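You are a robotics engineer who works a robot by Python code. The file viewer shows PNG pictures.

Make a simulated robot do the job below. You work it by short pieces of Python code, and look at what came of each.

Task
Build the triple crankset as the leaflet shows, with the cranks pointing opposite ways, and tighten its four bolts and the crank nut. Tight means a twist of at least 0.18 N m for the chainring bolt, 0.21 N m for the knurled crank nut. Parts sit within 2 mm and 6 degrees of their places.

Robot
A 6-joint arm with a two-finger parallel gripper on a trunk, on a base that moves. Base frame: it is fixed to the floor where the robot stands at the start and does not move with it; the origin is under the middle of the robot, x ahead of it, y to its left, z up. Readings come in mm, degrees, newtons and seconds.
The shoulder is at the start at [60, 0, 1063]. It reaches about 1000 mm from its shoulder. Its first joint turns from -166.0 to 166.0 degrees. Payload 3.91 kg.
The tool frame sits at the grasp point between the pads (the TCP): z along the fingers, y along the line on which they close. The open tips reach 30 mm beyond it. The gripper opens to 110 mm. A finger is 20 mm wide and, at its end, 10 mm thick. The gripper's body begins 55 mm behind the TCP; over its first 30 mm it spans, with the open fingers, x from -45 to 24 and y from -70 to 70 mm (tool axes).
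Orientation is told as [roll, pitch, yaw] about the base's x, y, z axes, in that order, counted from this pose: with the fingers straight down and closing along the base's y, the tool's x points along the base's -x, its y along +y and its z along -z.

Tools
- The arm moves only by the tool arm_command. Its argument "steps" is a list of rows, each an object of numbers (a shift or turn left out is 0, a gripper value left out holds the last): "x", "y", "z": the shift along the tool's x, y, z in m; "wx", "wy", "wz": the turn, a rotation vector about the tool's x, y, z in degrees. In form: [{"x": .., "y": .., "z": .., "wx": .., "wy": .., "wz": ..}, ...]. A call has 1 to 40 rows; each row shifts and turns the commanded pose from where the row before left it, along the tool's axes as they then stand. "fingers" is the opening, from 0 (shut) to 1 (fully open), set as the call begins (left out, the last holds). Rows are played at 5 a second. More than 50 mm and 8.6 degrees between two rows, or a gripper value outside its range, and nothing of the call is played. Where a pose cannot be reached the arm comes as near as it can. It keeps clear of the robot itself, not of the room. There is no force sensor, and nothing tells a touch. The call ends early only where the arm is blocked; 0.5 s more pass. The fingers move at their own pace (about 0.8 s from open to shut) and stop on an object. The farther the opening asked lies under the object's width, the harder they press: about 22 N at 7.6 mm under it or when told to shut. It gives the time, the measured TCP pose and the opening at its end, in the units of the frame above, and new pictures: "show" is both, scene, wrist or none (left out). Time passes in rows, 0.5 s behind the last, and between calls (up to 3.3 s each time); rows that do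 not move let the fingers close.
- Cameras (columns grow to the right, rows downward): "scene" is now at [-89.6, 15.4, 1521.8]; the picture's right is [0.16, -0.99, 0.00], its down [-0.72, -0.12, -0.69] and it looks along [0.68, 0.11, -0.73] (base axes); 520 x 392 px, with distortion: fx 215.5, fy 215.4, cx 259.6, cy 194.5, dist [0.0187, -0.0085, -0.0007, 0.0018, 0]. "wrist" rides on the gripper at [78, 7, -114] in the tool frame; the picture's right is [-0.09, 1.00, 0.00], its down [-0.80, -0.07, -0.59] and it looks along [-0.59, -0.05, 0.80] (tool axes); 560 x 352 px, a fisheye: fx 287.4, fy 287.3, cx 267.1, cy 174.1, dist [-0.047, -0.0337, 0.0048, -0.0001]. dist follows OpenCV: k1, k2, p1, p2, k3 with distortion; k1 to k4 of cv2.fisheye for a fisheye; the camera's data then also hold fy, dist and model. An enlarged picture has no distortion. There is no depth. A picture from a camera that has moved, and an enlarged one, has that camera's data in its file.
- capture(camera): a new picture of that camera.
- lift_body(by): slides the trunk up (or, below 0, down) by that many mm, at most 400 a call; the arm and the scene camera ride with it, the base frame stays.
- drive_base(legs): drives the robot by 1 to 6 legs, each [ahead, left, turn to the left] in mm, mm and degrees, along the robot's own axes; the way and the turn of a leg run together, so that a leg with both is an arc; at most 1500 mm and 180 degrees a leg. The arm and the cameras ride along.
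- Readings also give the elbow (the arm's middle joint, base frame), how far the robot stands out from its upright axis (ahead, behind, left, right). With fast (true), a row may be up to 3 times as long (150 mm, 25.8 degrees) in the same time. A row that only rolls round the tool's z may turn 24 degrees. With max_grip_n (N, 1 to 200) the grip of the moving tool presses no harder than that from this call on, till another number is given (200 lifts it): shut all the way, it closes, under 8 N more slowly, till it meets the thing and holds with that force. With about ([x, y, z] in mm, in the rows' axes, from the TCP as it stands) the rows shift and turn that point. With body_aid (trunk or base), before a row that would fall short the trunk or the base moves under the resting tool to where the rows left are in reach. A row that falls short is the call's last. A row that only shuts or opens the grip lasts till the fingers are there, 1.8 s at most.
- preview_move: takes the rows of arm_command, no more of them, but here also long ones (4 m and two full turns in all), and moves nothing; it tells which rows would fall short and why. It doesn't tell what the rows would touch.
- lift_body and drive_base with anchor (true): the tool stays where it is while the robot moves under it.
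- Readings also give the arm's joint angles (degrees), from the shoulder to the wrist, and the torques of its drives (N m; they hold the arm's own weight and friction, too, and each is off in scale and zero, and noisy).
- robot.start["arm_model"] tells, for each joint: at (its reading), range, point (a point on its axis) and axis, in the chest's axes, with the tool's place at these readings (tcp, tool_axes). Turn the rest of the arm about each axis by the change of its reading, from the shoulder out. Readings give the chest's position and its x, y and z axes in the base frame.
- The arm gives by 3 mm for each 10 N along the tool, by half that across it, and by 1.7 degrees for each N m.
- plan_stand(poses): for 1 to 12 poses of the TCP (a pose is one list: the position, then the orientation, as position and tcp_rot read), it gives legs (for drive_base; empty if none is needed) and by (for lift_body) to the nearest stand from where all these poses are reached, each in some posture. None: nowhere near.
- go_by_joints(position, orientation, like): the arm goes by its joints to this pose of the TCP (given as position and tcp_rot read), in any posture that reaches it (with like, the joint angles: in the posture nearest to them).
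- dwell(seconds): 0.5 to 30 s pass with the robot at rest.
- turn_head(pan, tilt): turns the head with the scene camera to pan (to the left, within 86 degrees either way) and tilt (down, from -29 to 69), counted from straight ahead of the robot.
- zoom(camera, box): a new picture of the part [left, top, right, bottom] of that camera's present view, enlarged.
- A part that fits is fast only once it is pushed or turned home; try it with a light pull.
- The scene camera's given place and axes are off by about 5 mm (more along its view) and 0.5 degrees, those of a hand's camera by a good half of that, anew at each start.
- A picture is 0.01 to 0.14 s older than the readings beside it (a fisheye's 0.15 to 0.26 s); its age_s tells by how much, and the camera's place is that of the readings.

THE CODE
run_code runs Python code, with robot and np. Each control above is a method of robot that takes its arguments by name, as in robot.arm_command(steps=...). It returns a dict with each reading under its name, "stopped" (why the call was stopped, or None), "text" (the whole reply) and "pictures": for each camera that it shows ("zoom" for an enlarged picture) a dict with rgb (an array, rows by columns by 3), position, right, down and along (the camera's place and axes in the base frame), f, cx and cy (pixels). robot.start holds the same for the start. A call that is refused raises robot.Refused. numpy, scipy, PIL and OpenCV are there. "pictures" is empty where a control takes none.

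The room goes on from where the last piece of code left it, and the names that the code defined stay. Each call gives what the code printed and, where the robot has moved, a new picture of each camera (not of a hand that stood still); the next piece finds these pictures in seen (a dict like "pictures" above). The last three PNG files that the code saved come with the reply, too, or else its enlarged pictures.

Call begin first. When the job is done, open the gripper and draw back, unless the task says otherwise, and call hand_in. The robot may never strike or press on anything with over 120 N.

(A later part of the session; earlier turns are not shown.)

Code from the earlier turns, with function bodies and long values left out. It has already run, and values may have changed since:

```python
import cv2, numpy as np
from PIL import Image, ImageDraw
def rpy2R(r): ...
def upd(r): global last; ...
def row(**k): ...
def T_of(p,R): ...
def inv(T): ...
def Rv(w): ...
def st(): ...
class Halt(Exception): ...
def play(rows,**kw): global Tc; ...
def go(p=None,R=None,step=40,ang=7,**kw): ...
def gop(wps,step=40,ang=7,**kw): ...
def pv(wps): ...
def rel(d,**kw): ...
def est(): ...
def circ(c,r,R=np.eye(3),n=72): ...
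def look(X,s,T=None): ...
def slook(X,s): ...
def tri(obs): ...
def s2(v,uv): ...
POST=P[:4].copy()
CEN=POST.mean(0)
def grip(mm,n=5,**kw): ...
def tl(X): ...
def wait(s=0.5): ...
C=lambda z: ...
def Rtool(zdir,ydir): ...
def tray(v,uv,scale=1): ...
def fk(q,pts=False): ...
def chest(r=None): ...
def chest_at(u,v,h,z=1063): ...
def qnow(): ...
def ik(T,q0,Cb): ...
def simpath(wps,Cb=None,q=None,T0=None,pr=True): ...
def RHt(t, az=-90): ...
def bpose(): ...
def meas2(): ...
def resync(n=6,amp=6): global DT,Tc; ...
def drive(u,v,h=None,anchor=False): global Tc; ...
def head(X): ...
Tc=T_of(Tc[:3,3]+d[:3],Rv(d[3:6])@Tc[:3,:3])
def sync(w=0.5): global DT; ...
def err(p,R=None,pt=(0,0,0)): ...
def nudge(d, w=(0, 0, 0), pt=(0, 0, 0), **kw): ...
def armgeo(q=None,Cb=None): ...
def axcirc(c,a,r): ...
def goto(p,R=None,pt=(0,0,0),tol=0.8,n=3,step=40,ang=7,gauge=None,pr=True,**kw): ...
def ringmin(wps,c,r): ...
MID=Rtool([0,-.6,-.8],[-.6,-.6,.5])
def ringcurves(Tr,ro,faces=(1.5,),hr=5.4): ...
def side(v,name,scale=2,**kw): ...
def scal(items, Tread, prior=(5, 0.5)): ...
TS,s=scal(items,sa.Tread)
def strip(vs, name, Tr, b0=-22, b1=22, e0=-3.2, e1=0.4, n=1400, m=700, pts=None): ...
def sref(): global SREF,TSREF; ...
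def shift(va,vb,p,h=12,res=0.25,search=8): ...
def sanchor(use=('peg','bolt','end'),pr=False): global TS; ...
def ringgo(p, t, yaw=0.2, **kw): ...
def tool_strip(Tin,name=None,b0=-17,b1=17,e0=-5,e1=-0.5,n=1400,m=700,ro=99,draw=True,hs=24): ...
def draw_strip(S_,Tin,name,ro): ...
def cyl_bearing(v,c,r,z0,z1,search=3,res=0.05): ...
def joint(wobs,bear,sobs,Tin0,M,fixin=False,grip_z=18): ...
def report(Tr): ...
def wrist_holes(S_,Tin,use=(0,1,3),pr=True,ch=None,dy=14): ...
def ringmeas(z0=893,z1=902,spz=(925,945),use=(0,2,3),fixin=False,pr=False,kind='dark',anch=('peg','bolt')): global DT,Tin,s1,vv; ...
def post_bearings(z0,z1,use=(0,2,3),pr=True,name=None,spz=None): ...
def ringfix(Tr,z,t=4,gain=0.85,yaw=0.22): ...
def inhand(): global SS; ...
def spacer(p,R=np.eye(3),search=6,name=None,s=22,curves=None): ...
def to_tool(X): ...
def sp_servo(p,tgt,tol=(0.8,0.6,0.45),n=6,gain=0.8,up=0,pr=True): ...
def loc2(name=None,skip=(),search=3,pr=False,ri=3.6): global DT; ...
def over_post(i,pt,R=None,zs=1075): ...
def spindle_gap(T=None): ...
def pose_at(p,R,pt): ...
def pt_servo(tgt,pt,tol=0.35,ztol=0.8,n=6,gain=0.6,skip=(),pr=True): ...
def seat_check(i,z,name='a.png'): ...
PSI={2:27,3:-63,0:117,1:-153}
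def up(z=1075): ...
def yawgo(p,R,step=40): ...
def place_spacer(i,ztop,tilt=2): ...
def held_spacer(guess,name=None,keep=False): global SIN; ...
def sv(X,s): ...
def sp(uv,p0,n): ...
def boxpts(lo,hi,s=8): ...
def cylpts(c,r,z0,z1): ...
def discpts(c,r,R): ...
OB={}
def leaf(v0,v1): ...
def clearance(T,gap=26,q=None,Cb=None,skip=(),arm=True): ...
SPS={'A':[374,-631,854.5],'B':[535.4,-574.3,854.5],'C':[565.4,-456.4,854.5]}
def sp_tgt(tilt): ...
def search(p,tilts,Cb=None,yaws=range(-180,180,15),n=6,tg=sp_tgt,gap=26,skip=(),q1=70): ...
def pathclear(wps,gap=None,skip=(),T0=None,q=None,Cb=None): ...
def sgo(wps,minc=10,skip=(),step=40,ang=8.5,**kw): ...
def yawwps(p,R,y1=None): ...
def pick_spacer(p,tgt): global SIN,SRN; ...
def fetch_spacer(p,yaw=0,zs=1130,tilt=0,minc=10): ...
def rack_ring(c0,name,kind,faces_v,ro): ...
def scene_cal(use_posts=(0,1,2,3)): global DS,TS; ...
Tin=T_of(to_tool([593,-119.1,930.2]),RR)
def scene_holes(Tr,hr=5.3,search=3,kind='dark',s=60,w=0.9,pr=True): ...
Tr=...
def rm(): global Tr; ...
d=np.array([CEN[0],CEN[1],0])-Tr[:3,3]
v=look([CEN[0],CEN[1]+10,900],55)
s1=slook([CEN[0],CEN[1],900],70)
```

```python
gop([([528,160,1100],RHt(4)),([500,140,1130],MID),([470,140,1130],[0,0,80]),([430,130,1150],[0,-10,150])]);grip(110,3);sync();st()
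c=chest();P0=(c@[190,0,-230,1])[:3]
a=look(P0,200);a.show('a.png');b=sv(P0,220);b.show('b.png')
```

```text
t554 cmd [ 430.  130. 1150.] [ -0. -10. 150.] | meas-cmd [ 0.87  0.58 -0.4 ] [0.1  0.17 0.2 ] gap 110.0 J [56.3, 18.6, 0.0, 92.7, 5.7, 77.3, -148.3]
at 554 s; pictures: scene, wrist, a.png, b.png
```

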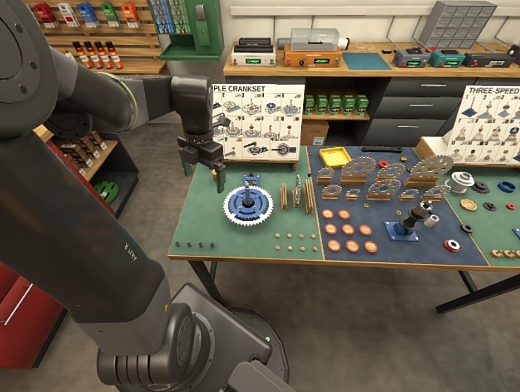

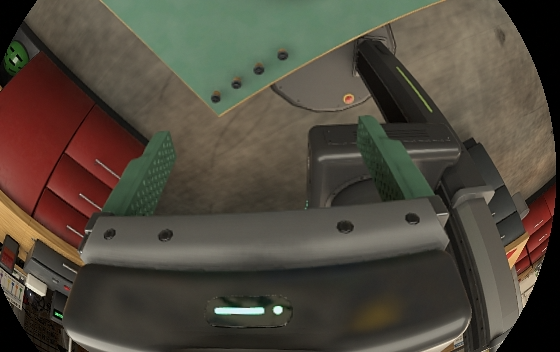

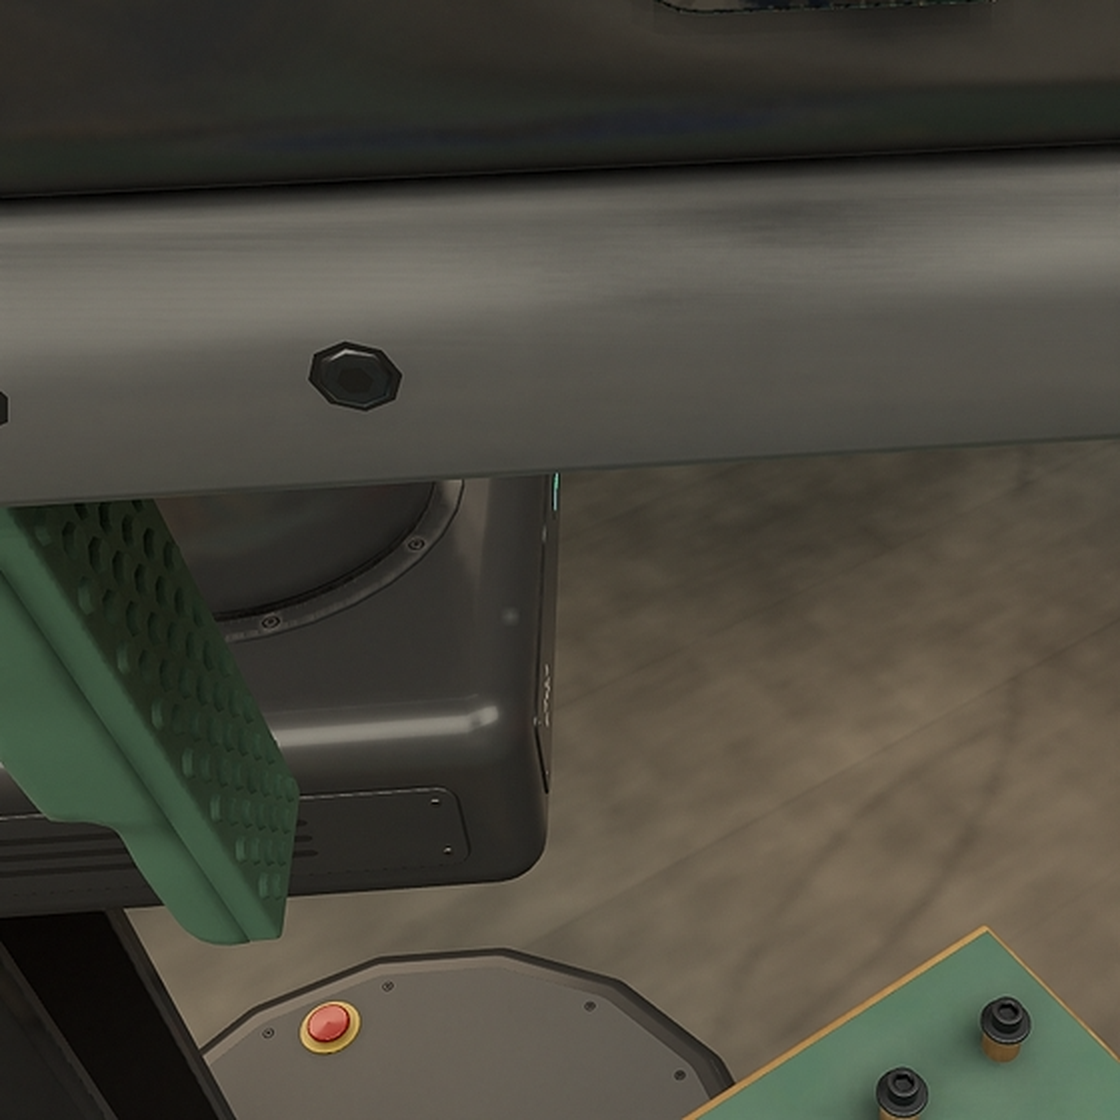

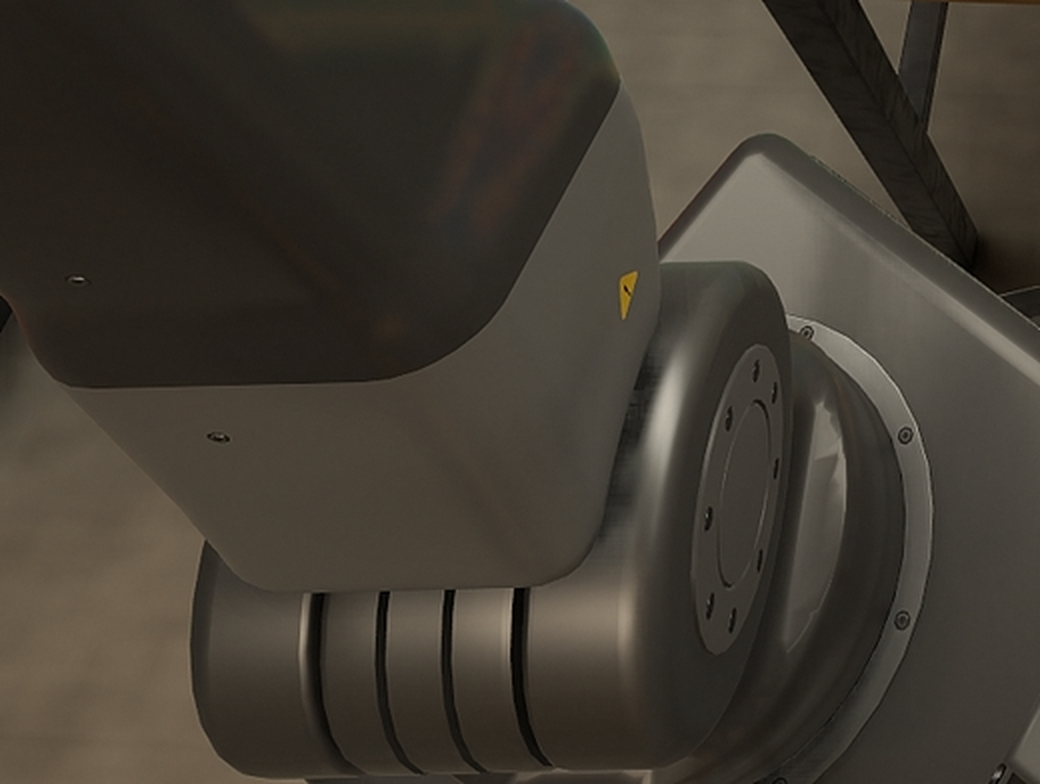

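```python
Ci=inv(chest());tc=lambda X:(Ci@np.r_[X,1])[:3]
X_,e=tri([s2(a,(416,544)),s2(b,(807,332))]);print(tc(X_),e)
for uv in [(768,135),(662,235),(1040,335)]: print(tc(b.onz(b.px(uv),X_[2]-15)))
print(tc(a.onplane(a.px((520,878)),(chest()@[0,-140,0,1])[:3],chest()[:3,1])))
OB['cup2']=cylpts([803,-593],22,850,871);OB['nut']=cylpts([849,-703],12,850,866);OB['crank']=boxpts([898,-715,850],[930,-520,868])
OB['tray']=np.vstack([np.linspace(a_,b_,25) for z in(855,872) for a_,b_ in zip([[905,-305,z],[930,-428,z],[808,-457,z],[778,-330,z]],[[930,-428,z],[808,-457,z],[778,-330,z],[905,-305,z]])])
SPS['D']=[813.5,-505,854.5];SPS['E']=[896.3,-260.1,854.5]
for bu,bv,h in [(70,-330,0)]:
    Cb=chest_at(bu,bv,h,1111)
    for k in 'BCDE':
        print(k,bu,bv,h);search(SPS[k],[0],Cb,n=4,q1=0)
```

```text
[ 108.04  -64.04 -173.41] [27.88 27.88]
[ 158.94 -126.38 -188.34]
[ 167.75  -69.57 -188.4 ]
[   2.1  -128.57 -188.34]
[ 162.16 -140.   -244.16]
B 70 -330 0
   (0, -60, [('hub', 13), ('spr2', 14), ('spr3', 41)], array([23., 52., 94., -0., 34., 37.]))
   (0, 30, [('hub', 11), ('spr2', 24), ('spr3', 32)], array([ 23.,  52.,  94.,  -0.,  34., -53.]))
   (0, -165, [('hub', 10), ('spr2', 15), ('spr3', 44)], array([ 23.,  52.,  94.,  -0.,  33., 142.]))
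   (0, -45, [('hub', 9), ('spr2', 17), ('spr3', 40)], array([23., 53., 94., -0., 34., 22.]))
C 70 -330 0
   (0, -165, [('spr2', 10), ('spr6', 16), ('spr1', 32)], array([  8.,  51.,  98.,  -0.,  31., 157.]))
   (0, 135, [('spr2', 8), ('spr1', 17), ('spr7', 46)], array([   8.,   51.,   98.,   -0.,   31., -142.]))
   (0, 150, [('spr2', 8), ('spr1', 16), ('spr6', 37)], array([   8.,   51.,   98.,   -0.,   31., -158.]))
D 70 -330 0
   (0, -135, [('gears', 24), ('tray', 25), ('cup2', 41)], array([  9.,  73.,  42.,  -0.,  65., 126.]))
   (0, -45, [('gears', 24), ('tray', 27), ('cup2', 37)], array([ 9., 73., 41., -0., 65., 36.]))
   (0, 60, [('gears', 24), ('tray', 26), ('spr7', 47)], array([  9.,  73.,  42.,  -0.,  65., -69.]))
   (0, -30, [('tray', 23), ('spr6', 26), ('gears', 31)], array([ 9., 73., 41., -0., 65., 21.]))
E 70 -330 0
   (0, -120, [('leafL', -17), ('tray', 22), ('gears', 113)], array([-10.,  84.,  18.,  -0.,  78., 130.]))
   (0, -105, [('leafL', -17), ('tray', 28), ('gears', 116)], array([-10.,  84.,  18.,  -0.,  79., 115.]))
   (0, -90, [('leafL', -17), ('tray', 32), ('gears', 117)], array([-10.,  84.,  17.,  -0.,  79., 100.]))
   (0, -75, [('leafL', -17), ('tray', 31), ('gears', 114)], array([-10.,  84.,  17.,  -0.,  79.,  85.]))
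at 554 s; pictures: none, as the robot has not moved
```

```python
for bu,bv,h in [(105,-330,0),(105,-420,0)]:
    Cb=chest_at(bu,bv,h,1111)
    print('E',bu,bv,h);search(SPS['E'],[8,12,15],Cb,n=6,q1=0,yaws=range(-150,-20,15))
    print('E neg');search(SPS['E'],[-20],Cb,n=3,q1=0,yaws=range(0,150,15))
Cb=chest_at(105,-330,0,1111)
for k in 'BC':
    print(k);search(SPS[k],[0,4],Cb,n=4,q1=0,yaws=range(-180,180,10))
```

```text
E 105 -330 0
   (15, -90, [('leafL', 34), ('tray', 35), ('gears', 119)], array([-6., 77., 31., 16., 71., 91.]))
   (15, -75, [('leafL', 33), ('tray', 34), ('gears', 117)], array([-6., 79., 26., 15., 77., 78.]))
   (15, -105, [('tray', 31), ('leafL', 31), ('gears', 113)], array([ -7.,  75.,  36.,  15.,  64., 105.]))
   (15, -60, [('tray', 27), ('leafL', 28), ('gears', 118)], array([-7., 82., 21., 14., 84., 64.]))
   (15, -120, [('leafL', 24), ('tray', 25), ('gears', 105)], array([ -7.,  73.,  40.,  14.,  58., 121.]))
   (12, -90, [('leafL', 21), ('tray', 37), ('gears', 119)], array([-7., 77., 32., 13., 70., 93.]))
E neg
   (-20, 90, [('tray', 32), ('leafL', 54), ('gears', 119)], array([ -5.,  77.,  31.,  21.,  72., -92.]))
   (-20, 105, [('tray', 31), ('leafL', 52), ('gears', 118)], array([  -5.,   80.,   24.,   20.,   80., -104.]))
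   (-20, 75, [('tray', 29), ('leafL', 51), ('gears', 112)], array([ -5.,  74.,  37.,  21.,  63., -79.]))
E 105 -420 0
   (15, -90, [('tray', 35), ('leafL', 36), ('gears', 119)], array([-13.,  78.,  29.,  15.,  70.,  98.]))
   (15, -75, [('tray', 34), ('leafL', 37), ('spr6', 114)], array([-13.,  81.,  23.,  15.,  77.,  85.]))
   (15, -105, [('tray', 31), ('leafL', 32), ('gears', 113)], array([-14.,  76.,  34.,  15.,  64., 113.]))
   (15, -60, [('tray', 27), ('leafL', 34), ('spr6', 102)], array([-13.,  83.,  17.,  14.,  84.,  71.]))
   (12, -75, [('leafL', 25), ('tray', 35), ('gears', 117)], array([-14.,  80.,  24.,  12.,  76.,  86.]))
   (15, -120, [('tray', 25), ('leafL', 25), ('gears', 105)], array([-14.,  74.,  38.,  13.,  58., 129.]))
E neg
   (-20, 90, [('tray', 32), ('leafL', 57), ('spr6', 115)], array([-12.,  78.,  29.,  21.,  70., -85.]))
   (-20, 105, [('tray', 31), ('leafL', 57), ('spr6', 104)], array([-11.,  81.,  21.,  20.,  79., -98.]))
   (-20, 75, [('tray', 29), ('leafL', 52), ('gears', 112)], array([-12.,  75.,  35.,  20.,  62., -71.]))
B
   (4, -50, [('spr2', 17), ('hub', 17), ('spr3', 41)], array([25., 51., 97.,  3., 35., 22.]))
   (0, -50, [('hub', 14), ('spr2', 16), ('spr3', 40)], array([25., 51., 99., -0., 30., 25.]))
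   (0, -60, [('hub', 13), ('spr2', 14), ('spr3', 41)], array([25., 51., 99., -0., 30., 35.]))
   (4, -160, [('hub', 12), ('spr2', 18), ('spr3', 39)], array([ 26.,  50.,  99.,   6.,  28., 129.]))
C
   (0, -170, [('spr2', 14), ('spr6', 16), ('spr1', 30)], array([  9.,  49., 104.,  -0.,  27., 162.]))
   (4, 150, [('spr2', 14), ('spr1', 16), ('spr6', 39)], array([   8.,   49.,  106.,   -4.,   21., -154.]))
   (4, 160, [('spr1', 14), ('spr2', 16), ('spr6', 25)], array([   8.,   49.,  106.,   -2.,   22., -166.]))
   (4, -170, [('spr2', 12), ('spr6', 16), ('spr1', 20)], array([  9.,  49., 104.,   3.,  23., 158.]))
at 554 s; pictures: none, as the robot has not moved
```

```python
grip(26,2);gop([([430,130,1200],[0,0,80]),([400,250,1220],[0,0,40])],ang=8.5)
drive(20,-330,0);st()
drive(100,-330,0);resync();st()
upd(robot.turn_head(pan=0,tilt=60))
```

```text
base [  15.35 -336.46   -0.1 ] None
t565 cmd [ 333.17 -582.67 1219.92] [ -0.11   0.12 -19.42] | meas-cmd [-0.41 -0.94  0.38] [ 0.01 -0.02  0.02] gap 25.8 J [33.5, 8.1, 0.0, 93.2, -0.2, 78.8, -13.9]
base [  96.27 -323.97    0.3 ] None
resync [ 1.13  0.33  0.51 -0.02 -0.02  0.02] sd [0.54 0.47 0.85 0.08 0.02 0.13]
t574 cmd [ 418.14 -577.24 1220.08] [ -0.11   0.04 -19.5 ] | meas-cmd [-1.08  1.46 -0.88] [ 0.12  0.02 -0.2 ] gap 25.8 J [33.6, 8.1, 0.0, 93.2, 0.0, 78.8, -14.0]
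at 575 s; pictures: scene, wrist
```

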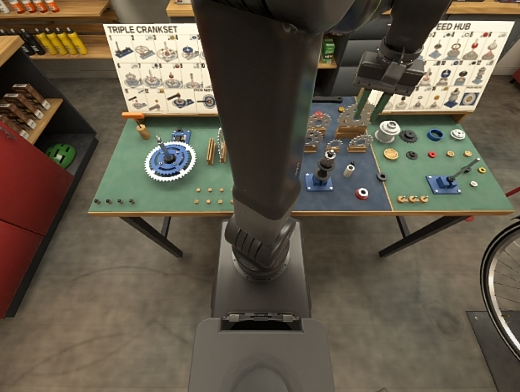

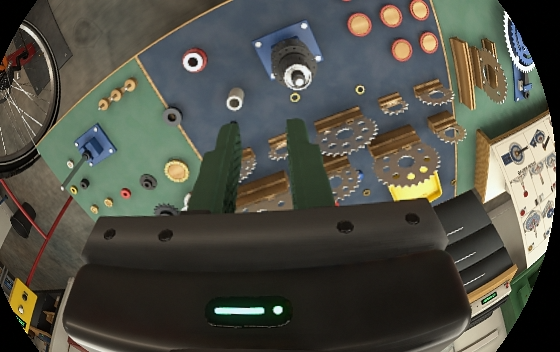

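```python
sgo(yawwps([535,-560,1130],rpy2R([0,0,-50])));grip(110,3);sync()
def overlay(v,keys,name,scale=2):
    H,Wd=v.rgb.shape[:2];im=Image.fromarray(v.rgb).resize((Wd*scale,H*scale),Image.LANCZOS);d=ImageDraw.Draw(im)
    for k in keys:
        for q in (v.proj(OB[k])+0.5)*scale: d.ellipse([q[0]-1,q[1]-1,q[0]+1,q[1]+1],fill=(255,0,255))
    (im.rotate(180) if v.cam=='wrist' else im).save(name)
a=look([449,-550,950],110);overlay(a,['hub'],'a.png');b=look([600,-515,920],110);overlay(b,['spr2','spr3','spr1'],'b.png')
```

```text
path clear (87, 'hub', array([ 535., -560., 1130.])) joint margin 39 ik 0
at 580 s; pictures: scene, wrist, a.png, b.png
```

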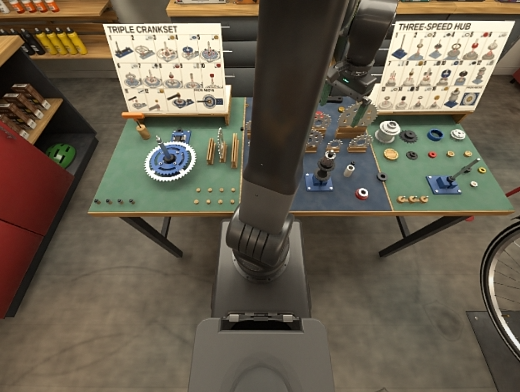

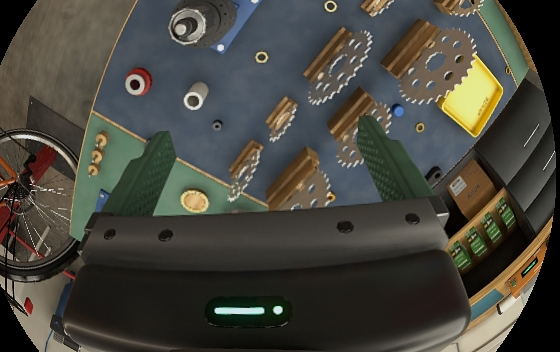

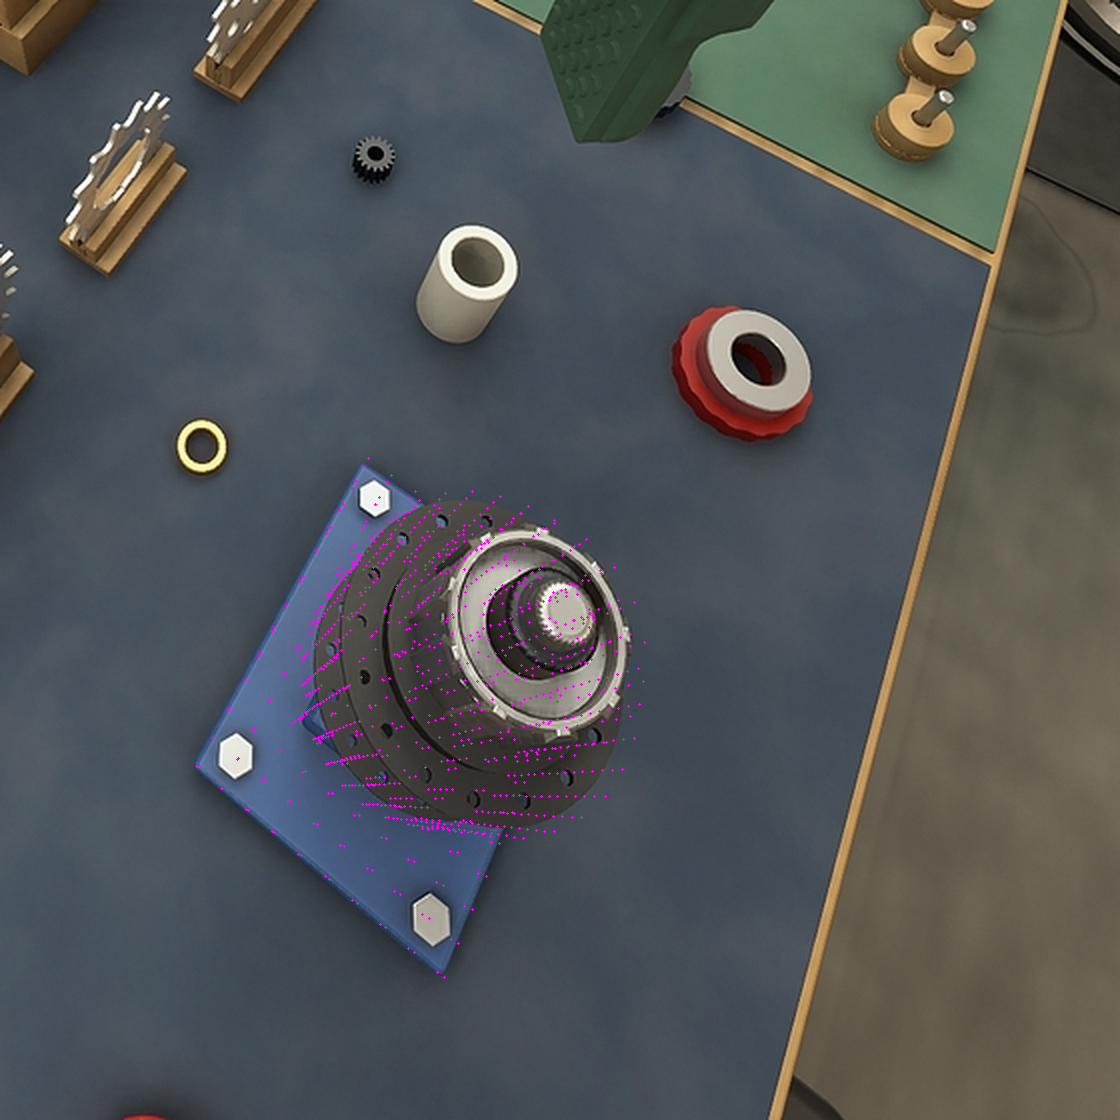

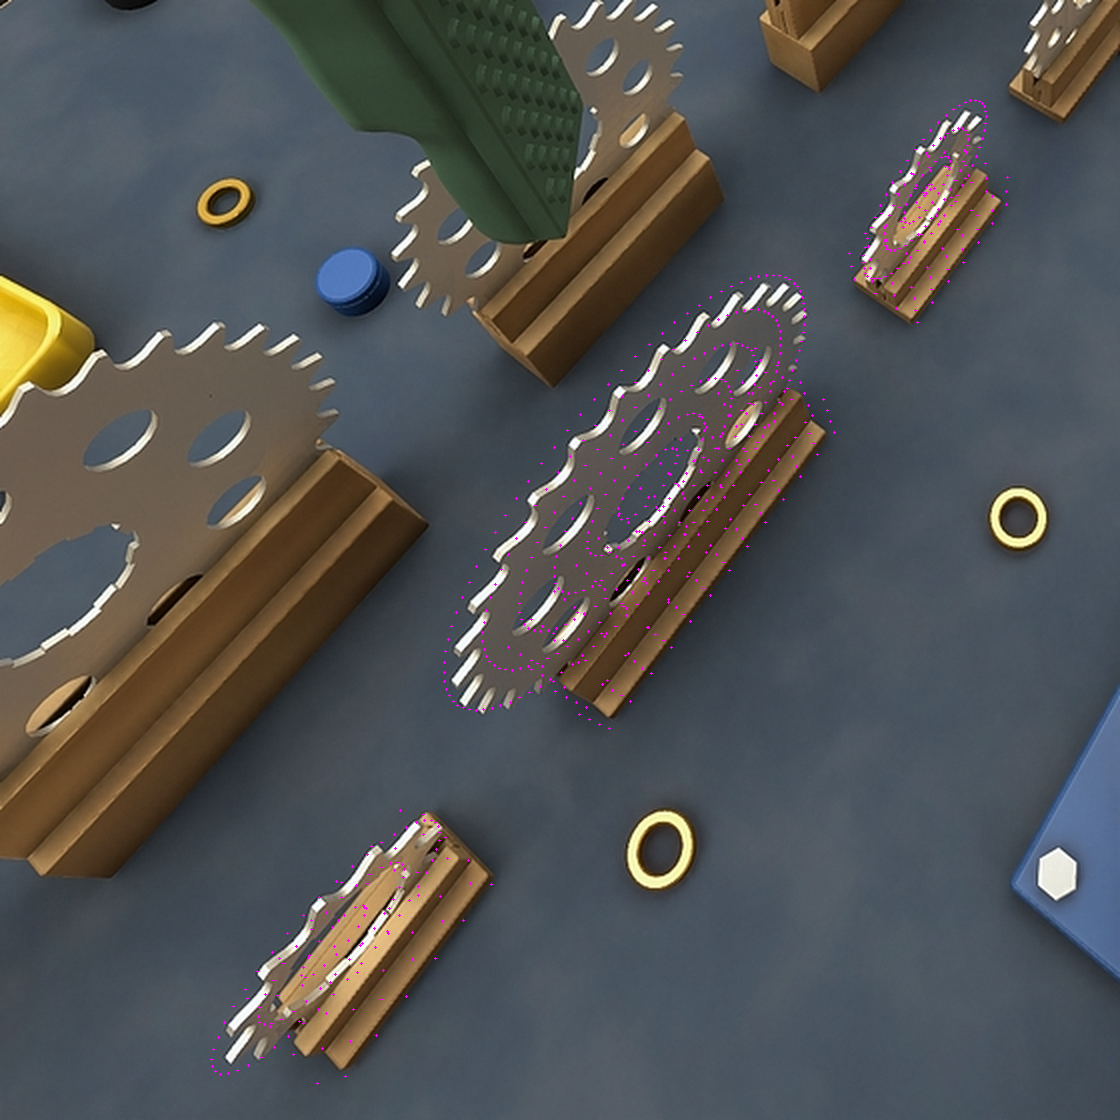

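```python
def place_spacer(i,ztop,tilt=2,zs=1130):
    SB=SIN+SRN@[0,0,-4.2];S0=SIN.copy();R=rpy2R([0,tilt,PSI[i]])
    q=POST[i]-R@SB
    if Tc[2,3]<zs-2: sgo([([Tc[0,3],Tc[1,3],zs],None)],step=20,minc=8)
    sgo(yawwps([q[0],q[1],zs],R));go([q[0],q[1],1060]);sync();e_=Tc[:3,3]-est()[:3,3]
    sgo([([q[0]+e_[0]/2,q[1]+e_[1]/2,978],None)],step=25,skip=('spindle',))
    pt_servo(POST[i]+[0,0,36],SB,tol=1.5,ztol=5,n=2,pr=False)
    g=spindle_gap(pose_at(POST[i]-[0,0,7],est()[:3,:3],SB));print('gap',g)
    if g<4.5: raise Halt('spindle gap')
    pt_servo(POST[i]+[0,0,14],SB,tol=1,ztol=2,n=2,pr=False)
    d=pt_servo(POST[i]+[0,0,2],SB,skip=(i,),tol=0.45,n=8,gain=0.5)
    if np.hypot(d[0],d[1])>0.7: raise Halt('not aligned')
    for k in range(2):
        nudge([0,0,-(3.5-d[2]) if k==0 else (ztop-4.5+2.0)-tl(SB)[2]],step=1.3);loc2(skip=(i,));print(tl(SB)-POST[i]);held_spacer(S0,'h.png')
        if np.linalg.norm(SIN-S0)>0.8: raise Halt('spacer moved in the jaws')
    grip(23,5);wait();rel([0,0,20],step=7);rel([0,0,45],step=15);seat_check(i,ztop)
fetch_spacer(SPS['B'],-50);st();place_spacer(2,905);st()
```

```text
path clear (93, 'hub', array([ 537., -577., 1130.])) joint margin 48 ik 0
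from above [ 536.15 -573.87  854.5 ] {'rms': 0.025, 'n': 178}
path clear (16, 'spr2', array([ 539., -575.,  910.])) joint margin 53 ik 0
([('spr2', 15), ('hub', 15), ('spr3', 39)], array([25., 51., 98., -0., 31., 25.]), np.float64(0.0), 54)
  spacer [ 535.48 -573.32  854.27] err [-0.07  1.23  6.67] 177
  spacer [ 535.96 -573.3   855.36] err [-0.7  -0.6   0.27] 177
held [ 2.07 -0.04 25.92] [7.99 5.88] {'rms': 0.01, 'n': 171} good True gap 15.7
t595 cmd [ 539.05 -574.59  910.31] [  0.   0. -50.] | meas-cmd [-0.32  0.05  1.69] [ 0.15  0.13 -0.1 ] gap 15.7 J [25.0, 47.3, 0.0, 97.5, 0.1, 35.4, 25.1]
path clear (29, 'hub', array([ 539., -575.,  938.])) joint margin 48 ik 0
path clear (81, 'spindle', array([ 555.,   -6., 1130.])) joint margin 39 ik 0
path clear (110, 'key', array([558.,  53., 978.])) joint margin 52 ik 0
gap 9.062932052149026
  n 3 e0.3 err [  0.15  -0.18 -10.99]
  n 3 e0.3 err [0.37 0.05 0.22]
[-0.56 -0.06 -1.27]
held [ 2.05 -0.04 25.93] [7.99 5.89] {'rms': 0.01, 'n': 133} good True gap 15.7
[ 0.13 -0.4  -4.68]
held [ 2.05 -0.04 25.93] [7.99 5.88] {'rms': 0.01, 'n': 128} good True gap 15.7
seat [ 0.47 -0.2   0.  ] z by size 905.9 [8.03 5.91] {'rms': 0.012, 'n': 178}
t618 cmd [557.44  53.25 997.48] [ 0.  2. 27.] | meas-cmd [0.49 0.15 1.12] [-0.23  0.22 -0.1 ] gap 22.8 J [-50.0, 46.8, 0.0, 76.1, 1.0, 59.2, 22.6]
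at 618 s; pictures: scene, wrist, s.png, h.png, a.png
```

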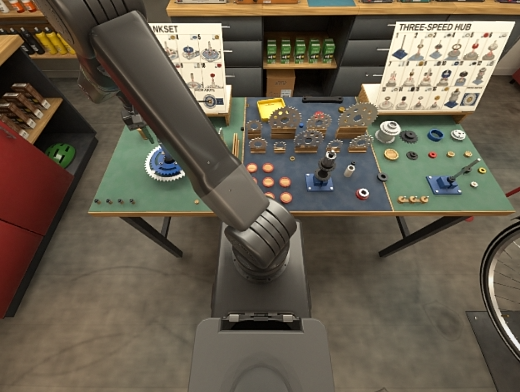

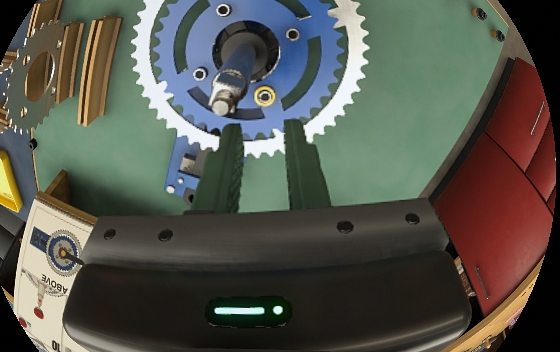

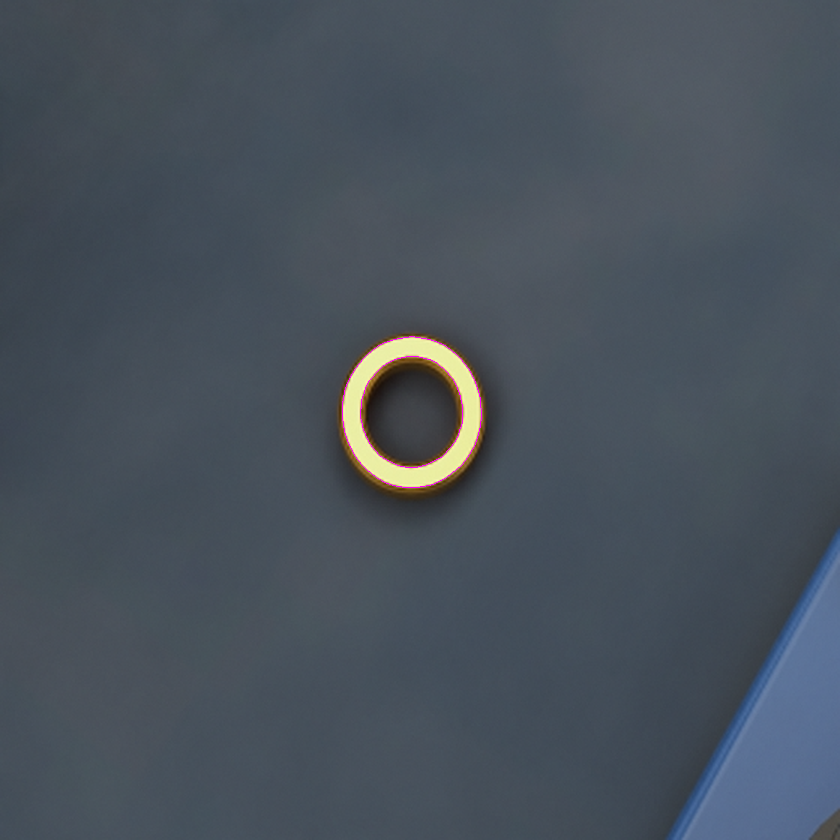

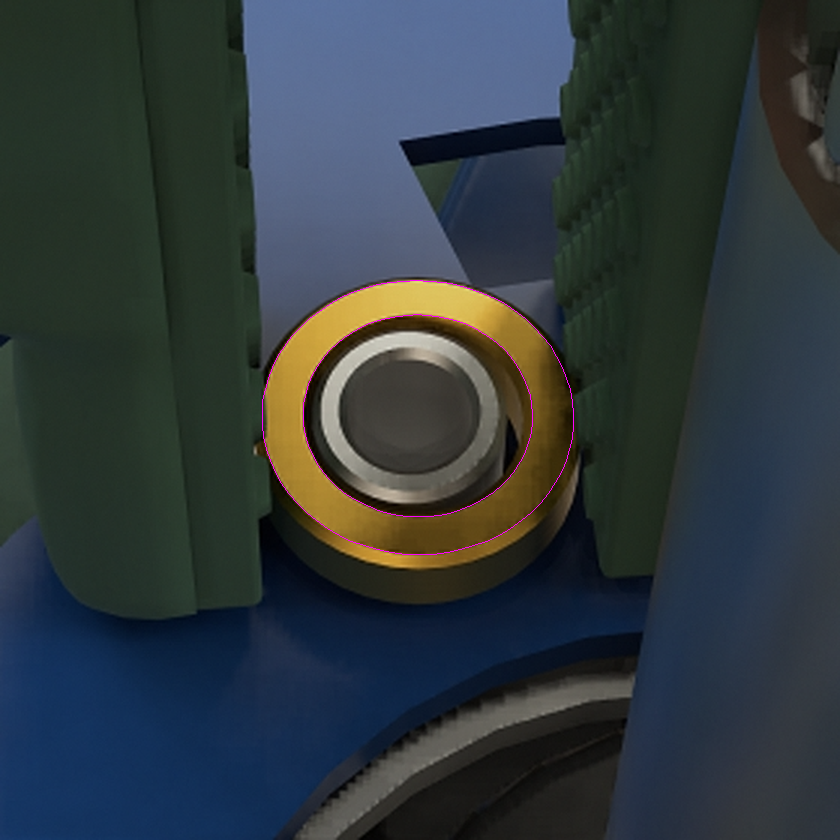

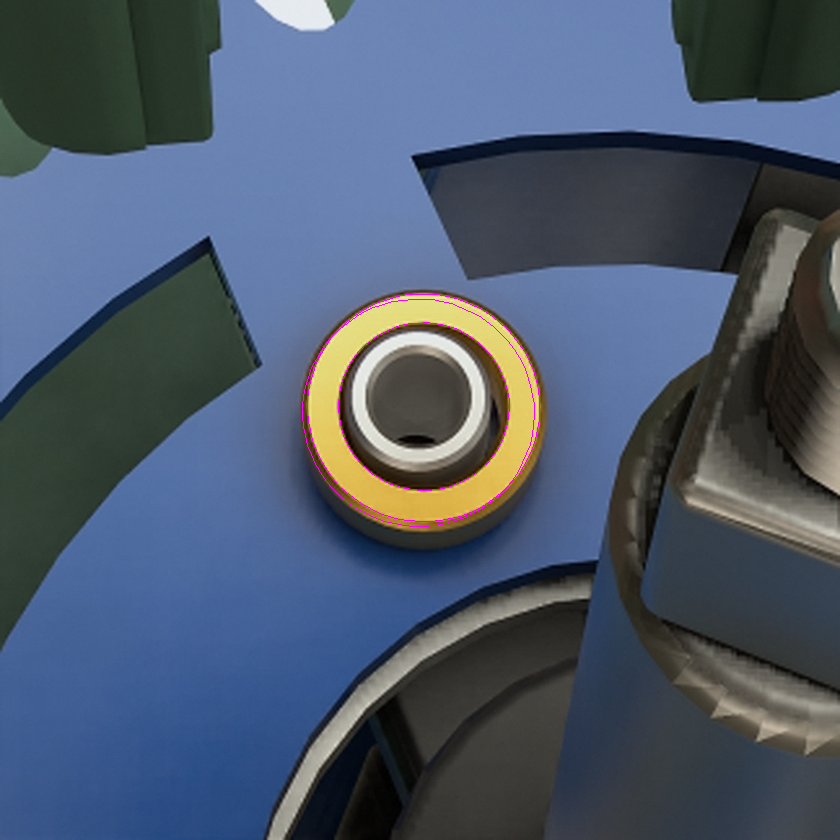

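```python
up(1130);sgo([([540,-400,1130],[0,0,-60])])
fetch_spacer(SPS['C'],-177);st()
sgo([([Tc[0,3],Tc[1,3],1130],None)],step=20,minc=8);sgo([([540,-400,1130],[0,0,-90])])
place_spacer(3,905.4);st()
```

```text
path clear (81, 'spindle', array([ 556.,   25., 1130.])) joint margin 41 ik 0
path clear (134, 'spr2', array([ 562., -457., 1130.])) joint margin 4 ik 0
from above [ 565.35 -455.87  854.5 ] {'rms': 0.02, 'n': 178}
path clear (18, 'spr6', array([ 563., -456.,  910.])) joint margin 4 ik 0
([('spr6', 17), ('spr2', 21), ('spr1', 27)], array([  9.,  50., 103.,  -0.,  27., 168.]), np.float64(0.0), 4)
Traceback (most recent call last):
  File "code82", line 3, in <module>
    fetch_spacer(SPS['C'],-177);st()
    ~~~~~~~~~~~~^^^^^^^^^^^^^^^
  File "code65", line 31, in fetch_spacer
    pick_spacer(p,tgt)
    ~~~~~~~~~~~^^^^^^^
  File "code65", line 18, in pick_spacer
    p,_=sp_servo(np.array(p,float),tgt,tol=(1.2,1.2,1.2),up=6,n=3,pr=False)
        ~~~~~~~~^^^^^^^^^^^^^^^^^^^^^^^^^^^^^^^^^^^^^^^^^^^^^^^^^^^^^^^^^^^
  File "code52", line 6, in sp_servo
    if inf['n']<110 or abs(c2[2]-p[2])>4: raise Halt('spacer not seen %s %s'%(inf,c2))
                                          ^^^^^^^^^^^^^^^^^^^^^^^^^^^^^^^^^^^^^^^^^^^^
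Halt: spacer not seen {'rms': 0.051, 'n': 71} [ 564.12 -454.2   851.7 ]
at 633 s; pictures: scene, wrist, s.png
```

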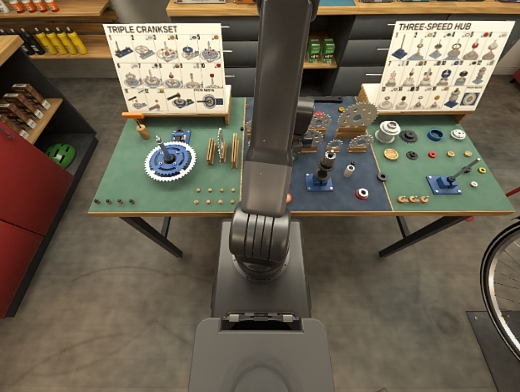

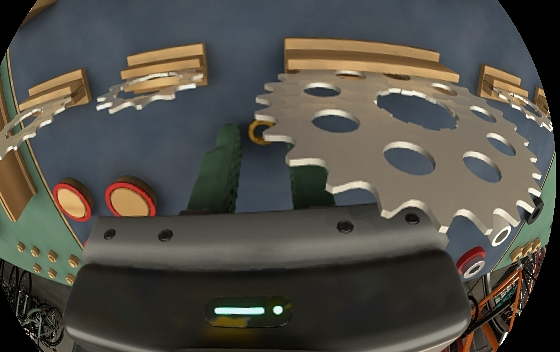

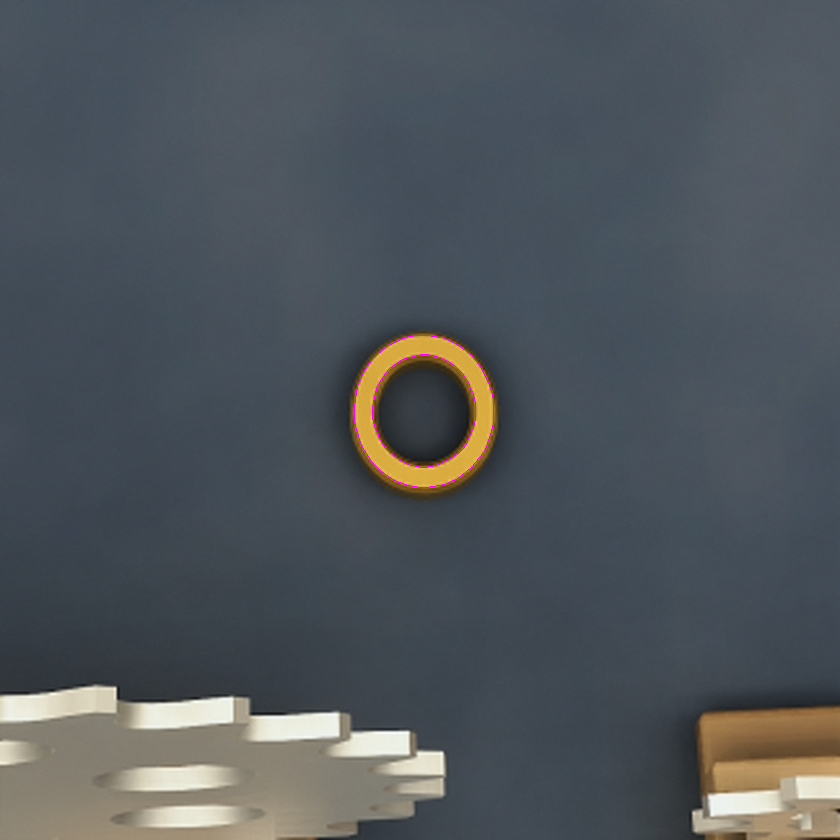

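```python
p=np.array([565.4,-456.0,854.5]);tgt=sp_tgt(0);sync();print(p-tl(tgt))
for i in range(5):
    d=p-tl(tgt)
    if np.abs(d[2])<0.5 and np.hypot(d[0],d[1])<1.2: break
    nudge(d*(1 if i==0 else 0.6),step=3);sync();print(p-tl(tgt))
v=look(p,22);v.show('s.png',1.5,curves=[circ(p,8),circ(p,5.88)])
SRN=est()[:3,:3].T.copy();SIN=tgt.copy();grip(0,6);wait();rel([0,0,6],step=3);rel([0,0,24],step=12)
sgo([([Tc[0,3],Tc[1,3],1130],None)],step=20,minc=8);sync();held_spacer(tgt,'h.png');st()
```

```text
[-1.2  -1.21 -4.89]
[-0.22  0.91 -0.86]
[0.18 0.45 0.2 ]
path clear (28, 'spr2', array([ 564., -458.,  938.])) joint margin 4 ik 0
held [ 4.07 -0.05 25.46] [8.38 5.54] {'rms': 0.043, 'n': 101} good False gap 15.6
t643 cmd [ 563.63 -457.91 1130.  ] [   0.    0. -177.] | meas-cmd [-1.36 -0.39  1.1 ] [ 0.09  0.11 -0.1 ] gap 15.6 J [9.3, 21.6, 0.0, 92.8, 0.2, 65.9, 167.8]
at 643 s; pictures: scene, wrist, s.png, h.png
```

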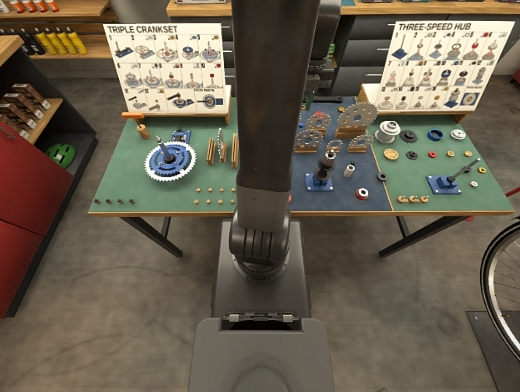

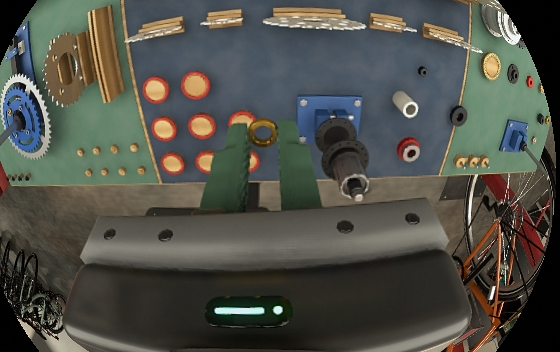

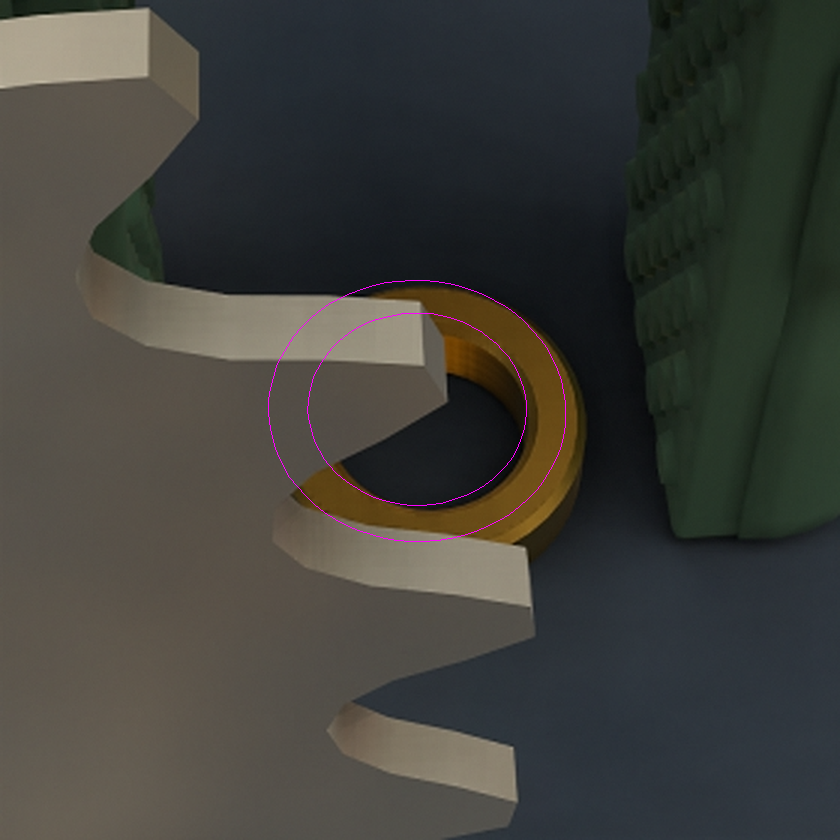

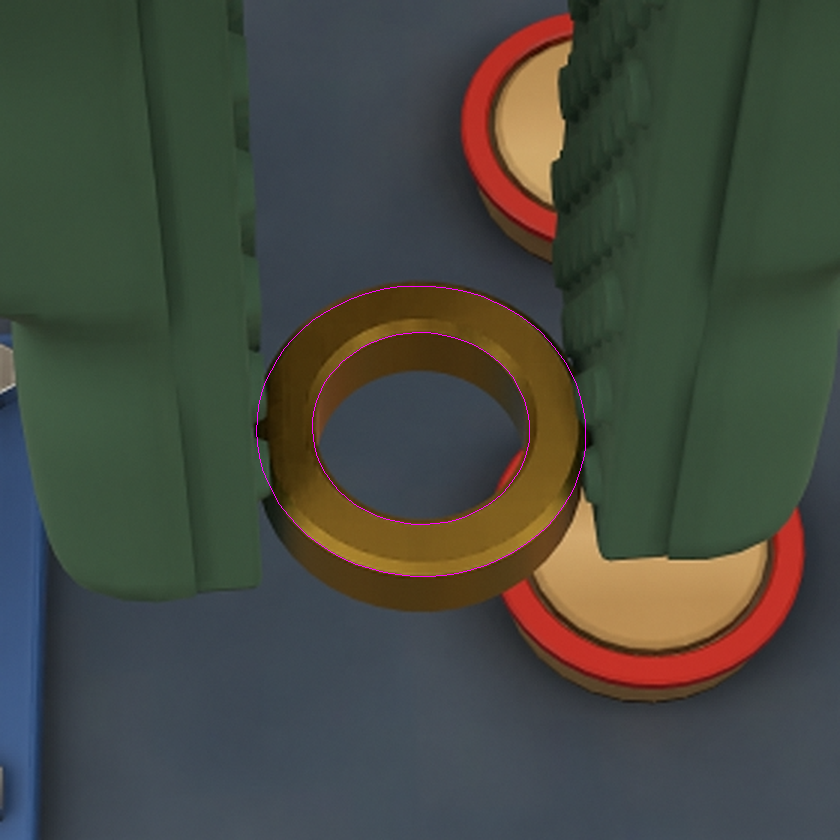

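```python
sgo([([550,-450,1130],[0,0,-100]),([540,-300,1130],[0,0,-30])]);sync();S_=held_spacer(tgt,'s.png')
if np.allclose(S_,tgt): raise Halt('no fit')
place_spacer(3,905.4);st()
```

```text
path clear (134, 'hub', array([ 550., -450., 1130.])) joint margin 15 ik 0
held [ 3.88 -0.07 25.05] [8.04 5.92] {'rms': 0.011, 'n': 162} good True gap 15.6
path clear (83, 'spindle', array([ 557.,   -6., 1130.])) joint margin 45 ik 0
path clear (104, 'racks', array([558.,  -6., 978.])) joint margin 59 ik 0
gap 10.474174141580448
  n 3 e0.6 err [ -0.22  -1.   -12.11]
  n 3 e0.6 err [-0.28 -0.01 -0.95]
  n 3 e0.5 err [-0.05  0.53 -0.75]
  n 3 e0.3 err [0.14 0.62 0.17]
  n 3 e0.4 err [0.1  0.58 0.12]
  n 3 e0.5 err [-0.74 -0.33  0.04]
  n 3 e0.4 err [ 0.42 -1.26 -0.17]
  n 3 e0.5 err [-0.47 -0.18 -0.27]
  n 3 e0.5 err [-0.28 -0.11  0.6 ]
[ 0.12 -0.61 -0.65]
held [ 3.85 -0.07 25.05] [7.99 5.89] {'rms': 0.01, 'n': 169} good True gap 15.7
[-0.11 -0.29 -4.7 ]
held [ 3.85 -0.07 25.05] [7.99 5.89] {'rms': 0.01, 'n': 171} good True gap 15.7
seat [-0.3   0.02  0.  ] z by size 905.8 [8.01 5.89] {'rms': 0.013, 'n': 180}
t673 cmd [556.03  -5.82 996.88] [  0.   2. -63.] | meas-cmd [-1.83 -1.17  2.32] [-0.09  0.18 -0.09] gap 22.9 J [-45.4, 41.9, 0.0, 85.5, 2.4, 52.0, 107.1]
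at 673 s; pictures: scene, wrist, s.png, h.png, a.png
```

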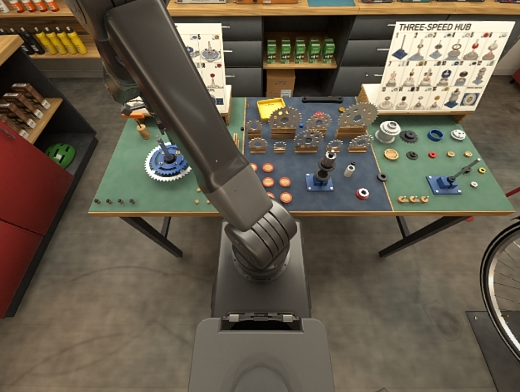

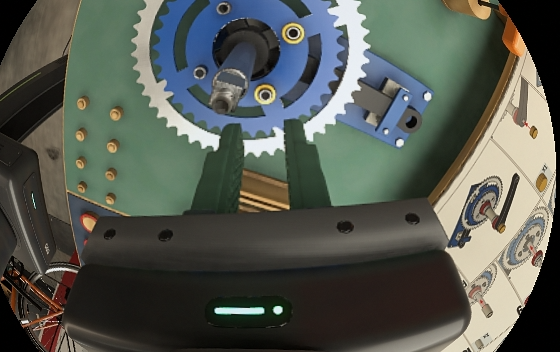

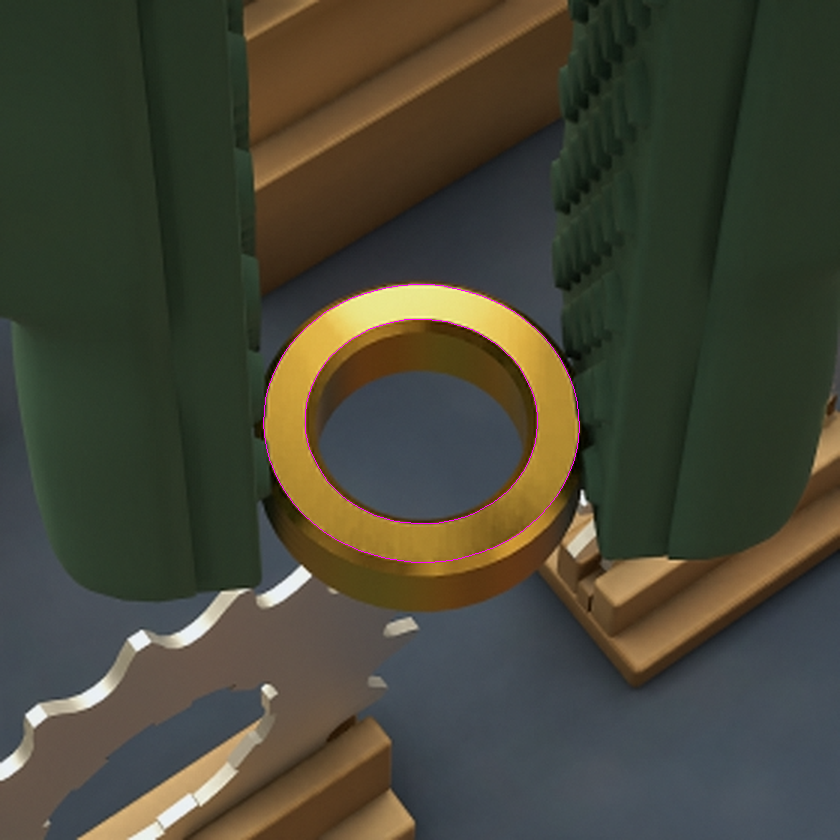

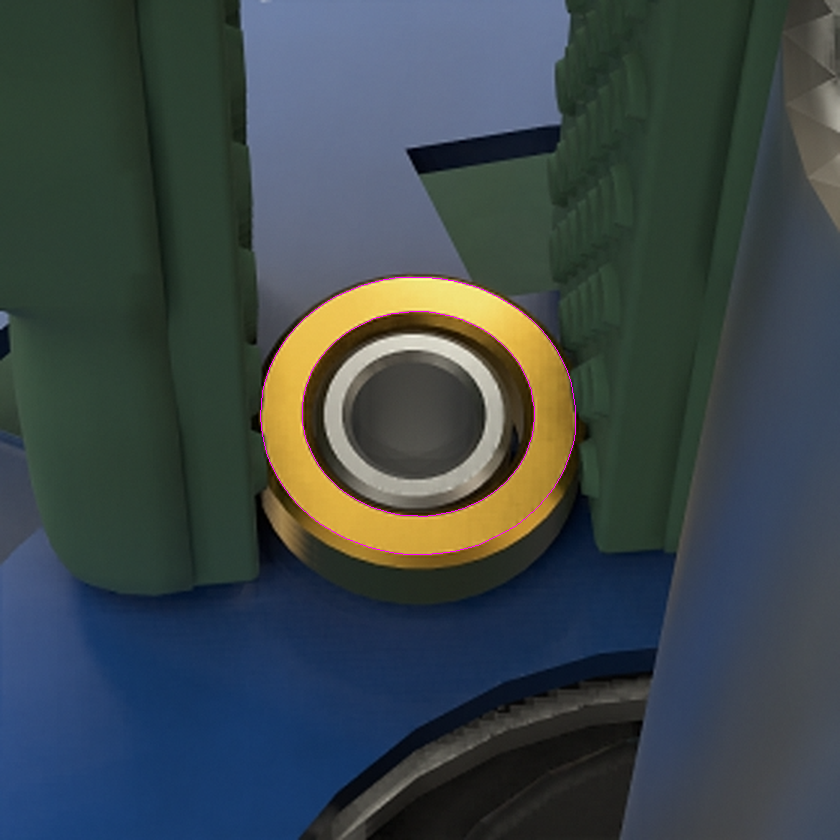

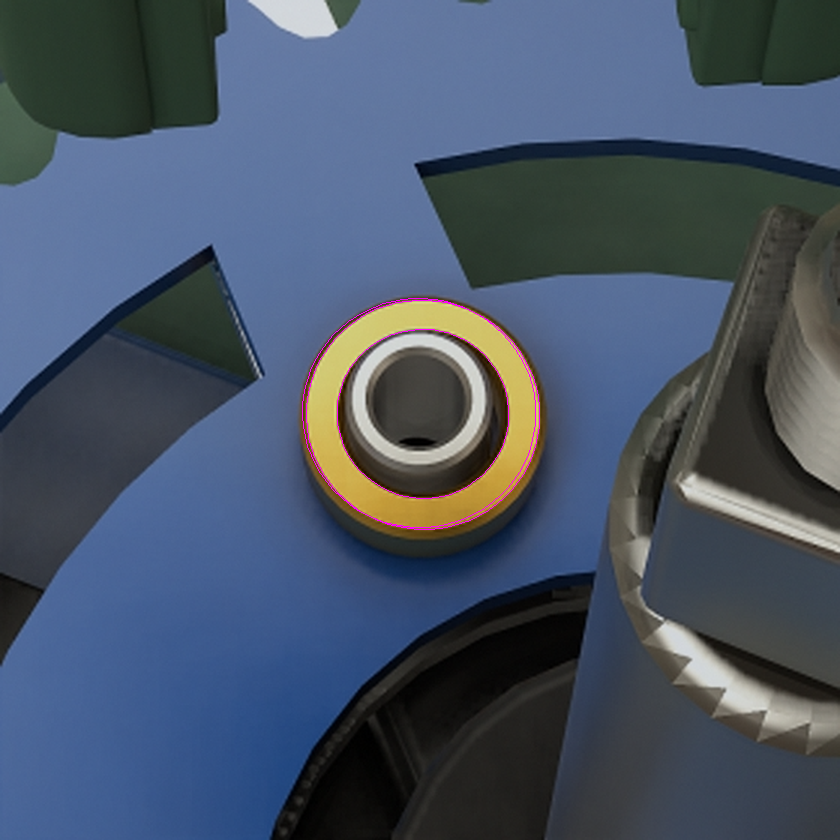

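```python
up(1130);sgo([([600,-300,1130],[0,0,-80]),([780,-290,1100],[0,12,-90])]);sync()
a=look([880,-230,900],130);overlay(a,['leafL','tray'],'a.png')
R=rpy2R([0,12,-90]);tgt=sp_tgt(12);q=np.array(SPS['E'])-R@tgt;print(tgt,q)
print(pathclear([(q+[0,-15,130],R),(q+[0,0,30],R),(q,R)]))
pv([(q+[0,-15,130],R),(q+[0,0,30],R),(q,R)])
```

```text
path clear (95, 'spindle', array([ 560.,  -35., 1130.])) joint margin 38 ik 0
[-6.    0.   26.66] [ 896.3  -259.77  881.82]
((11, 'leafL', array([ 873., -278., 1029.])), 26, 0, array([-7., 78., 30., 12., 71., 93.]))
every row is in reach
at 679 s; pictures: scene, wrist, a.png
```

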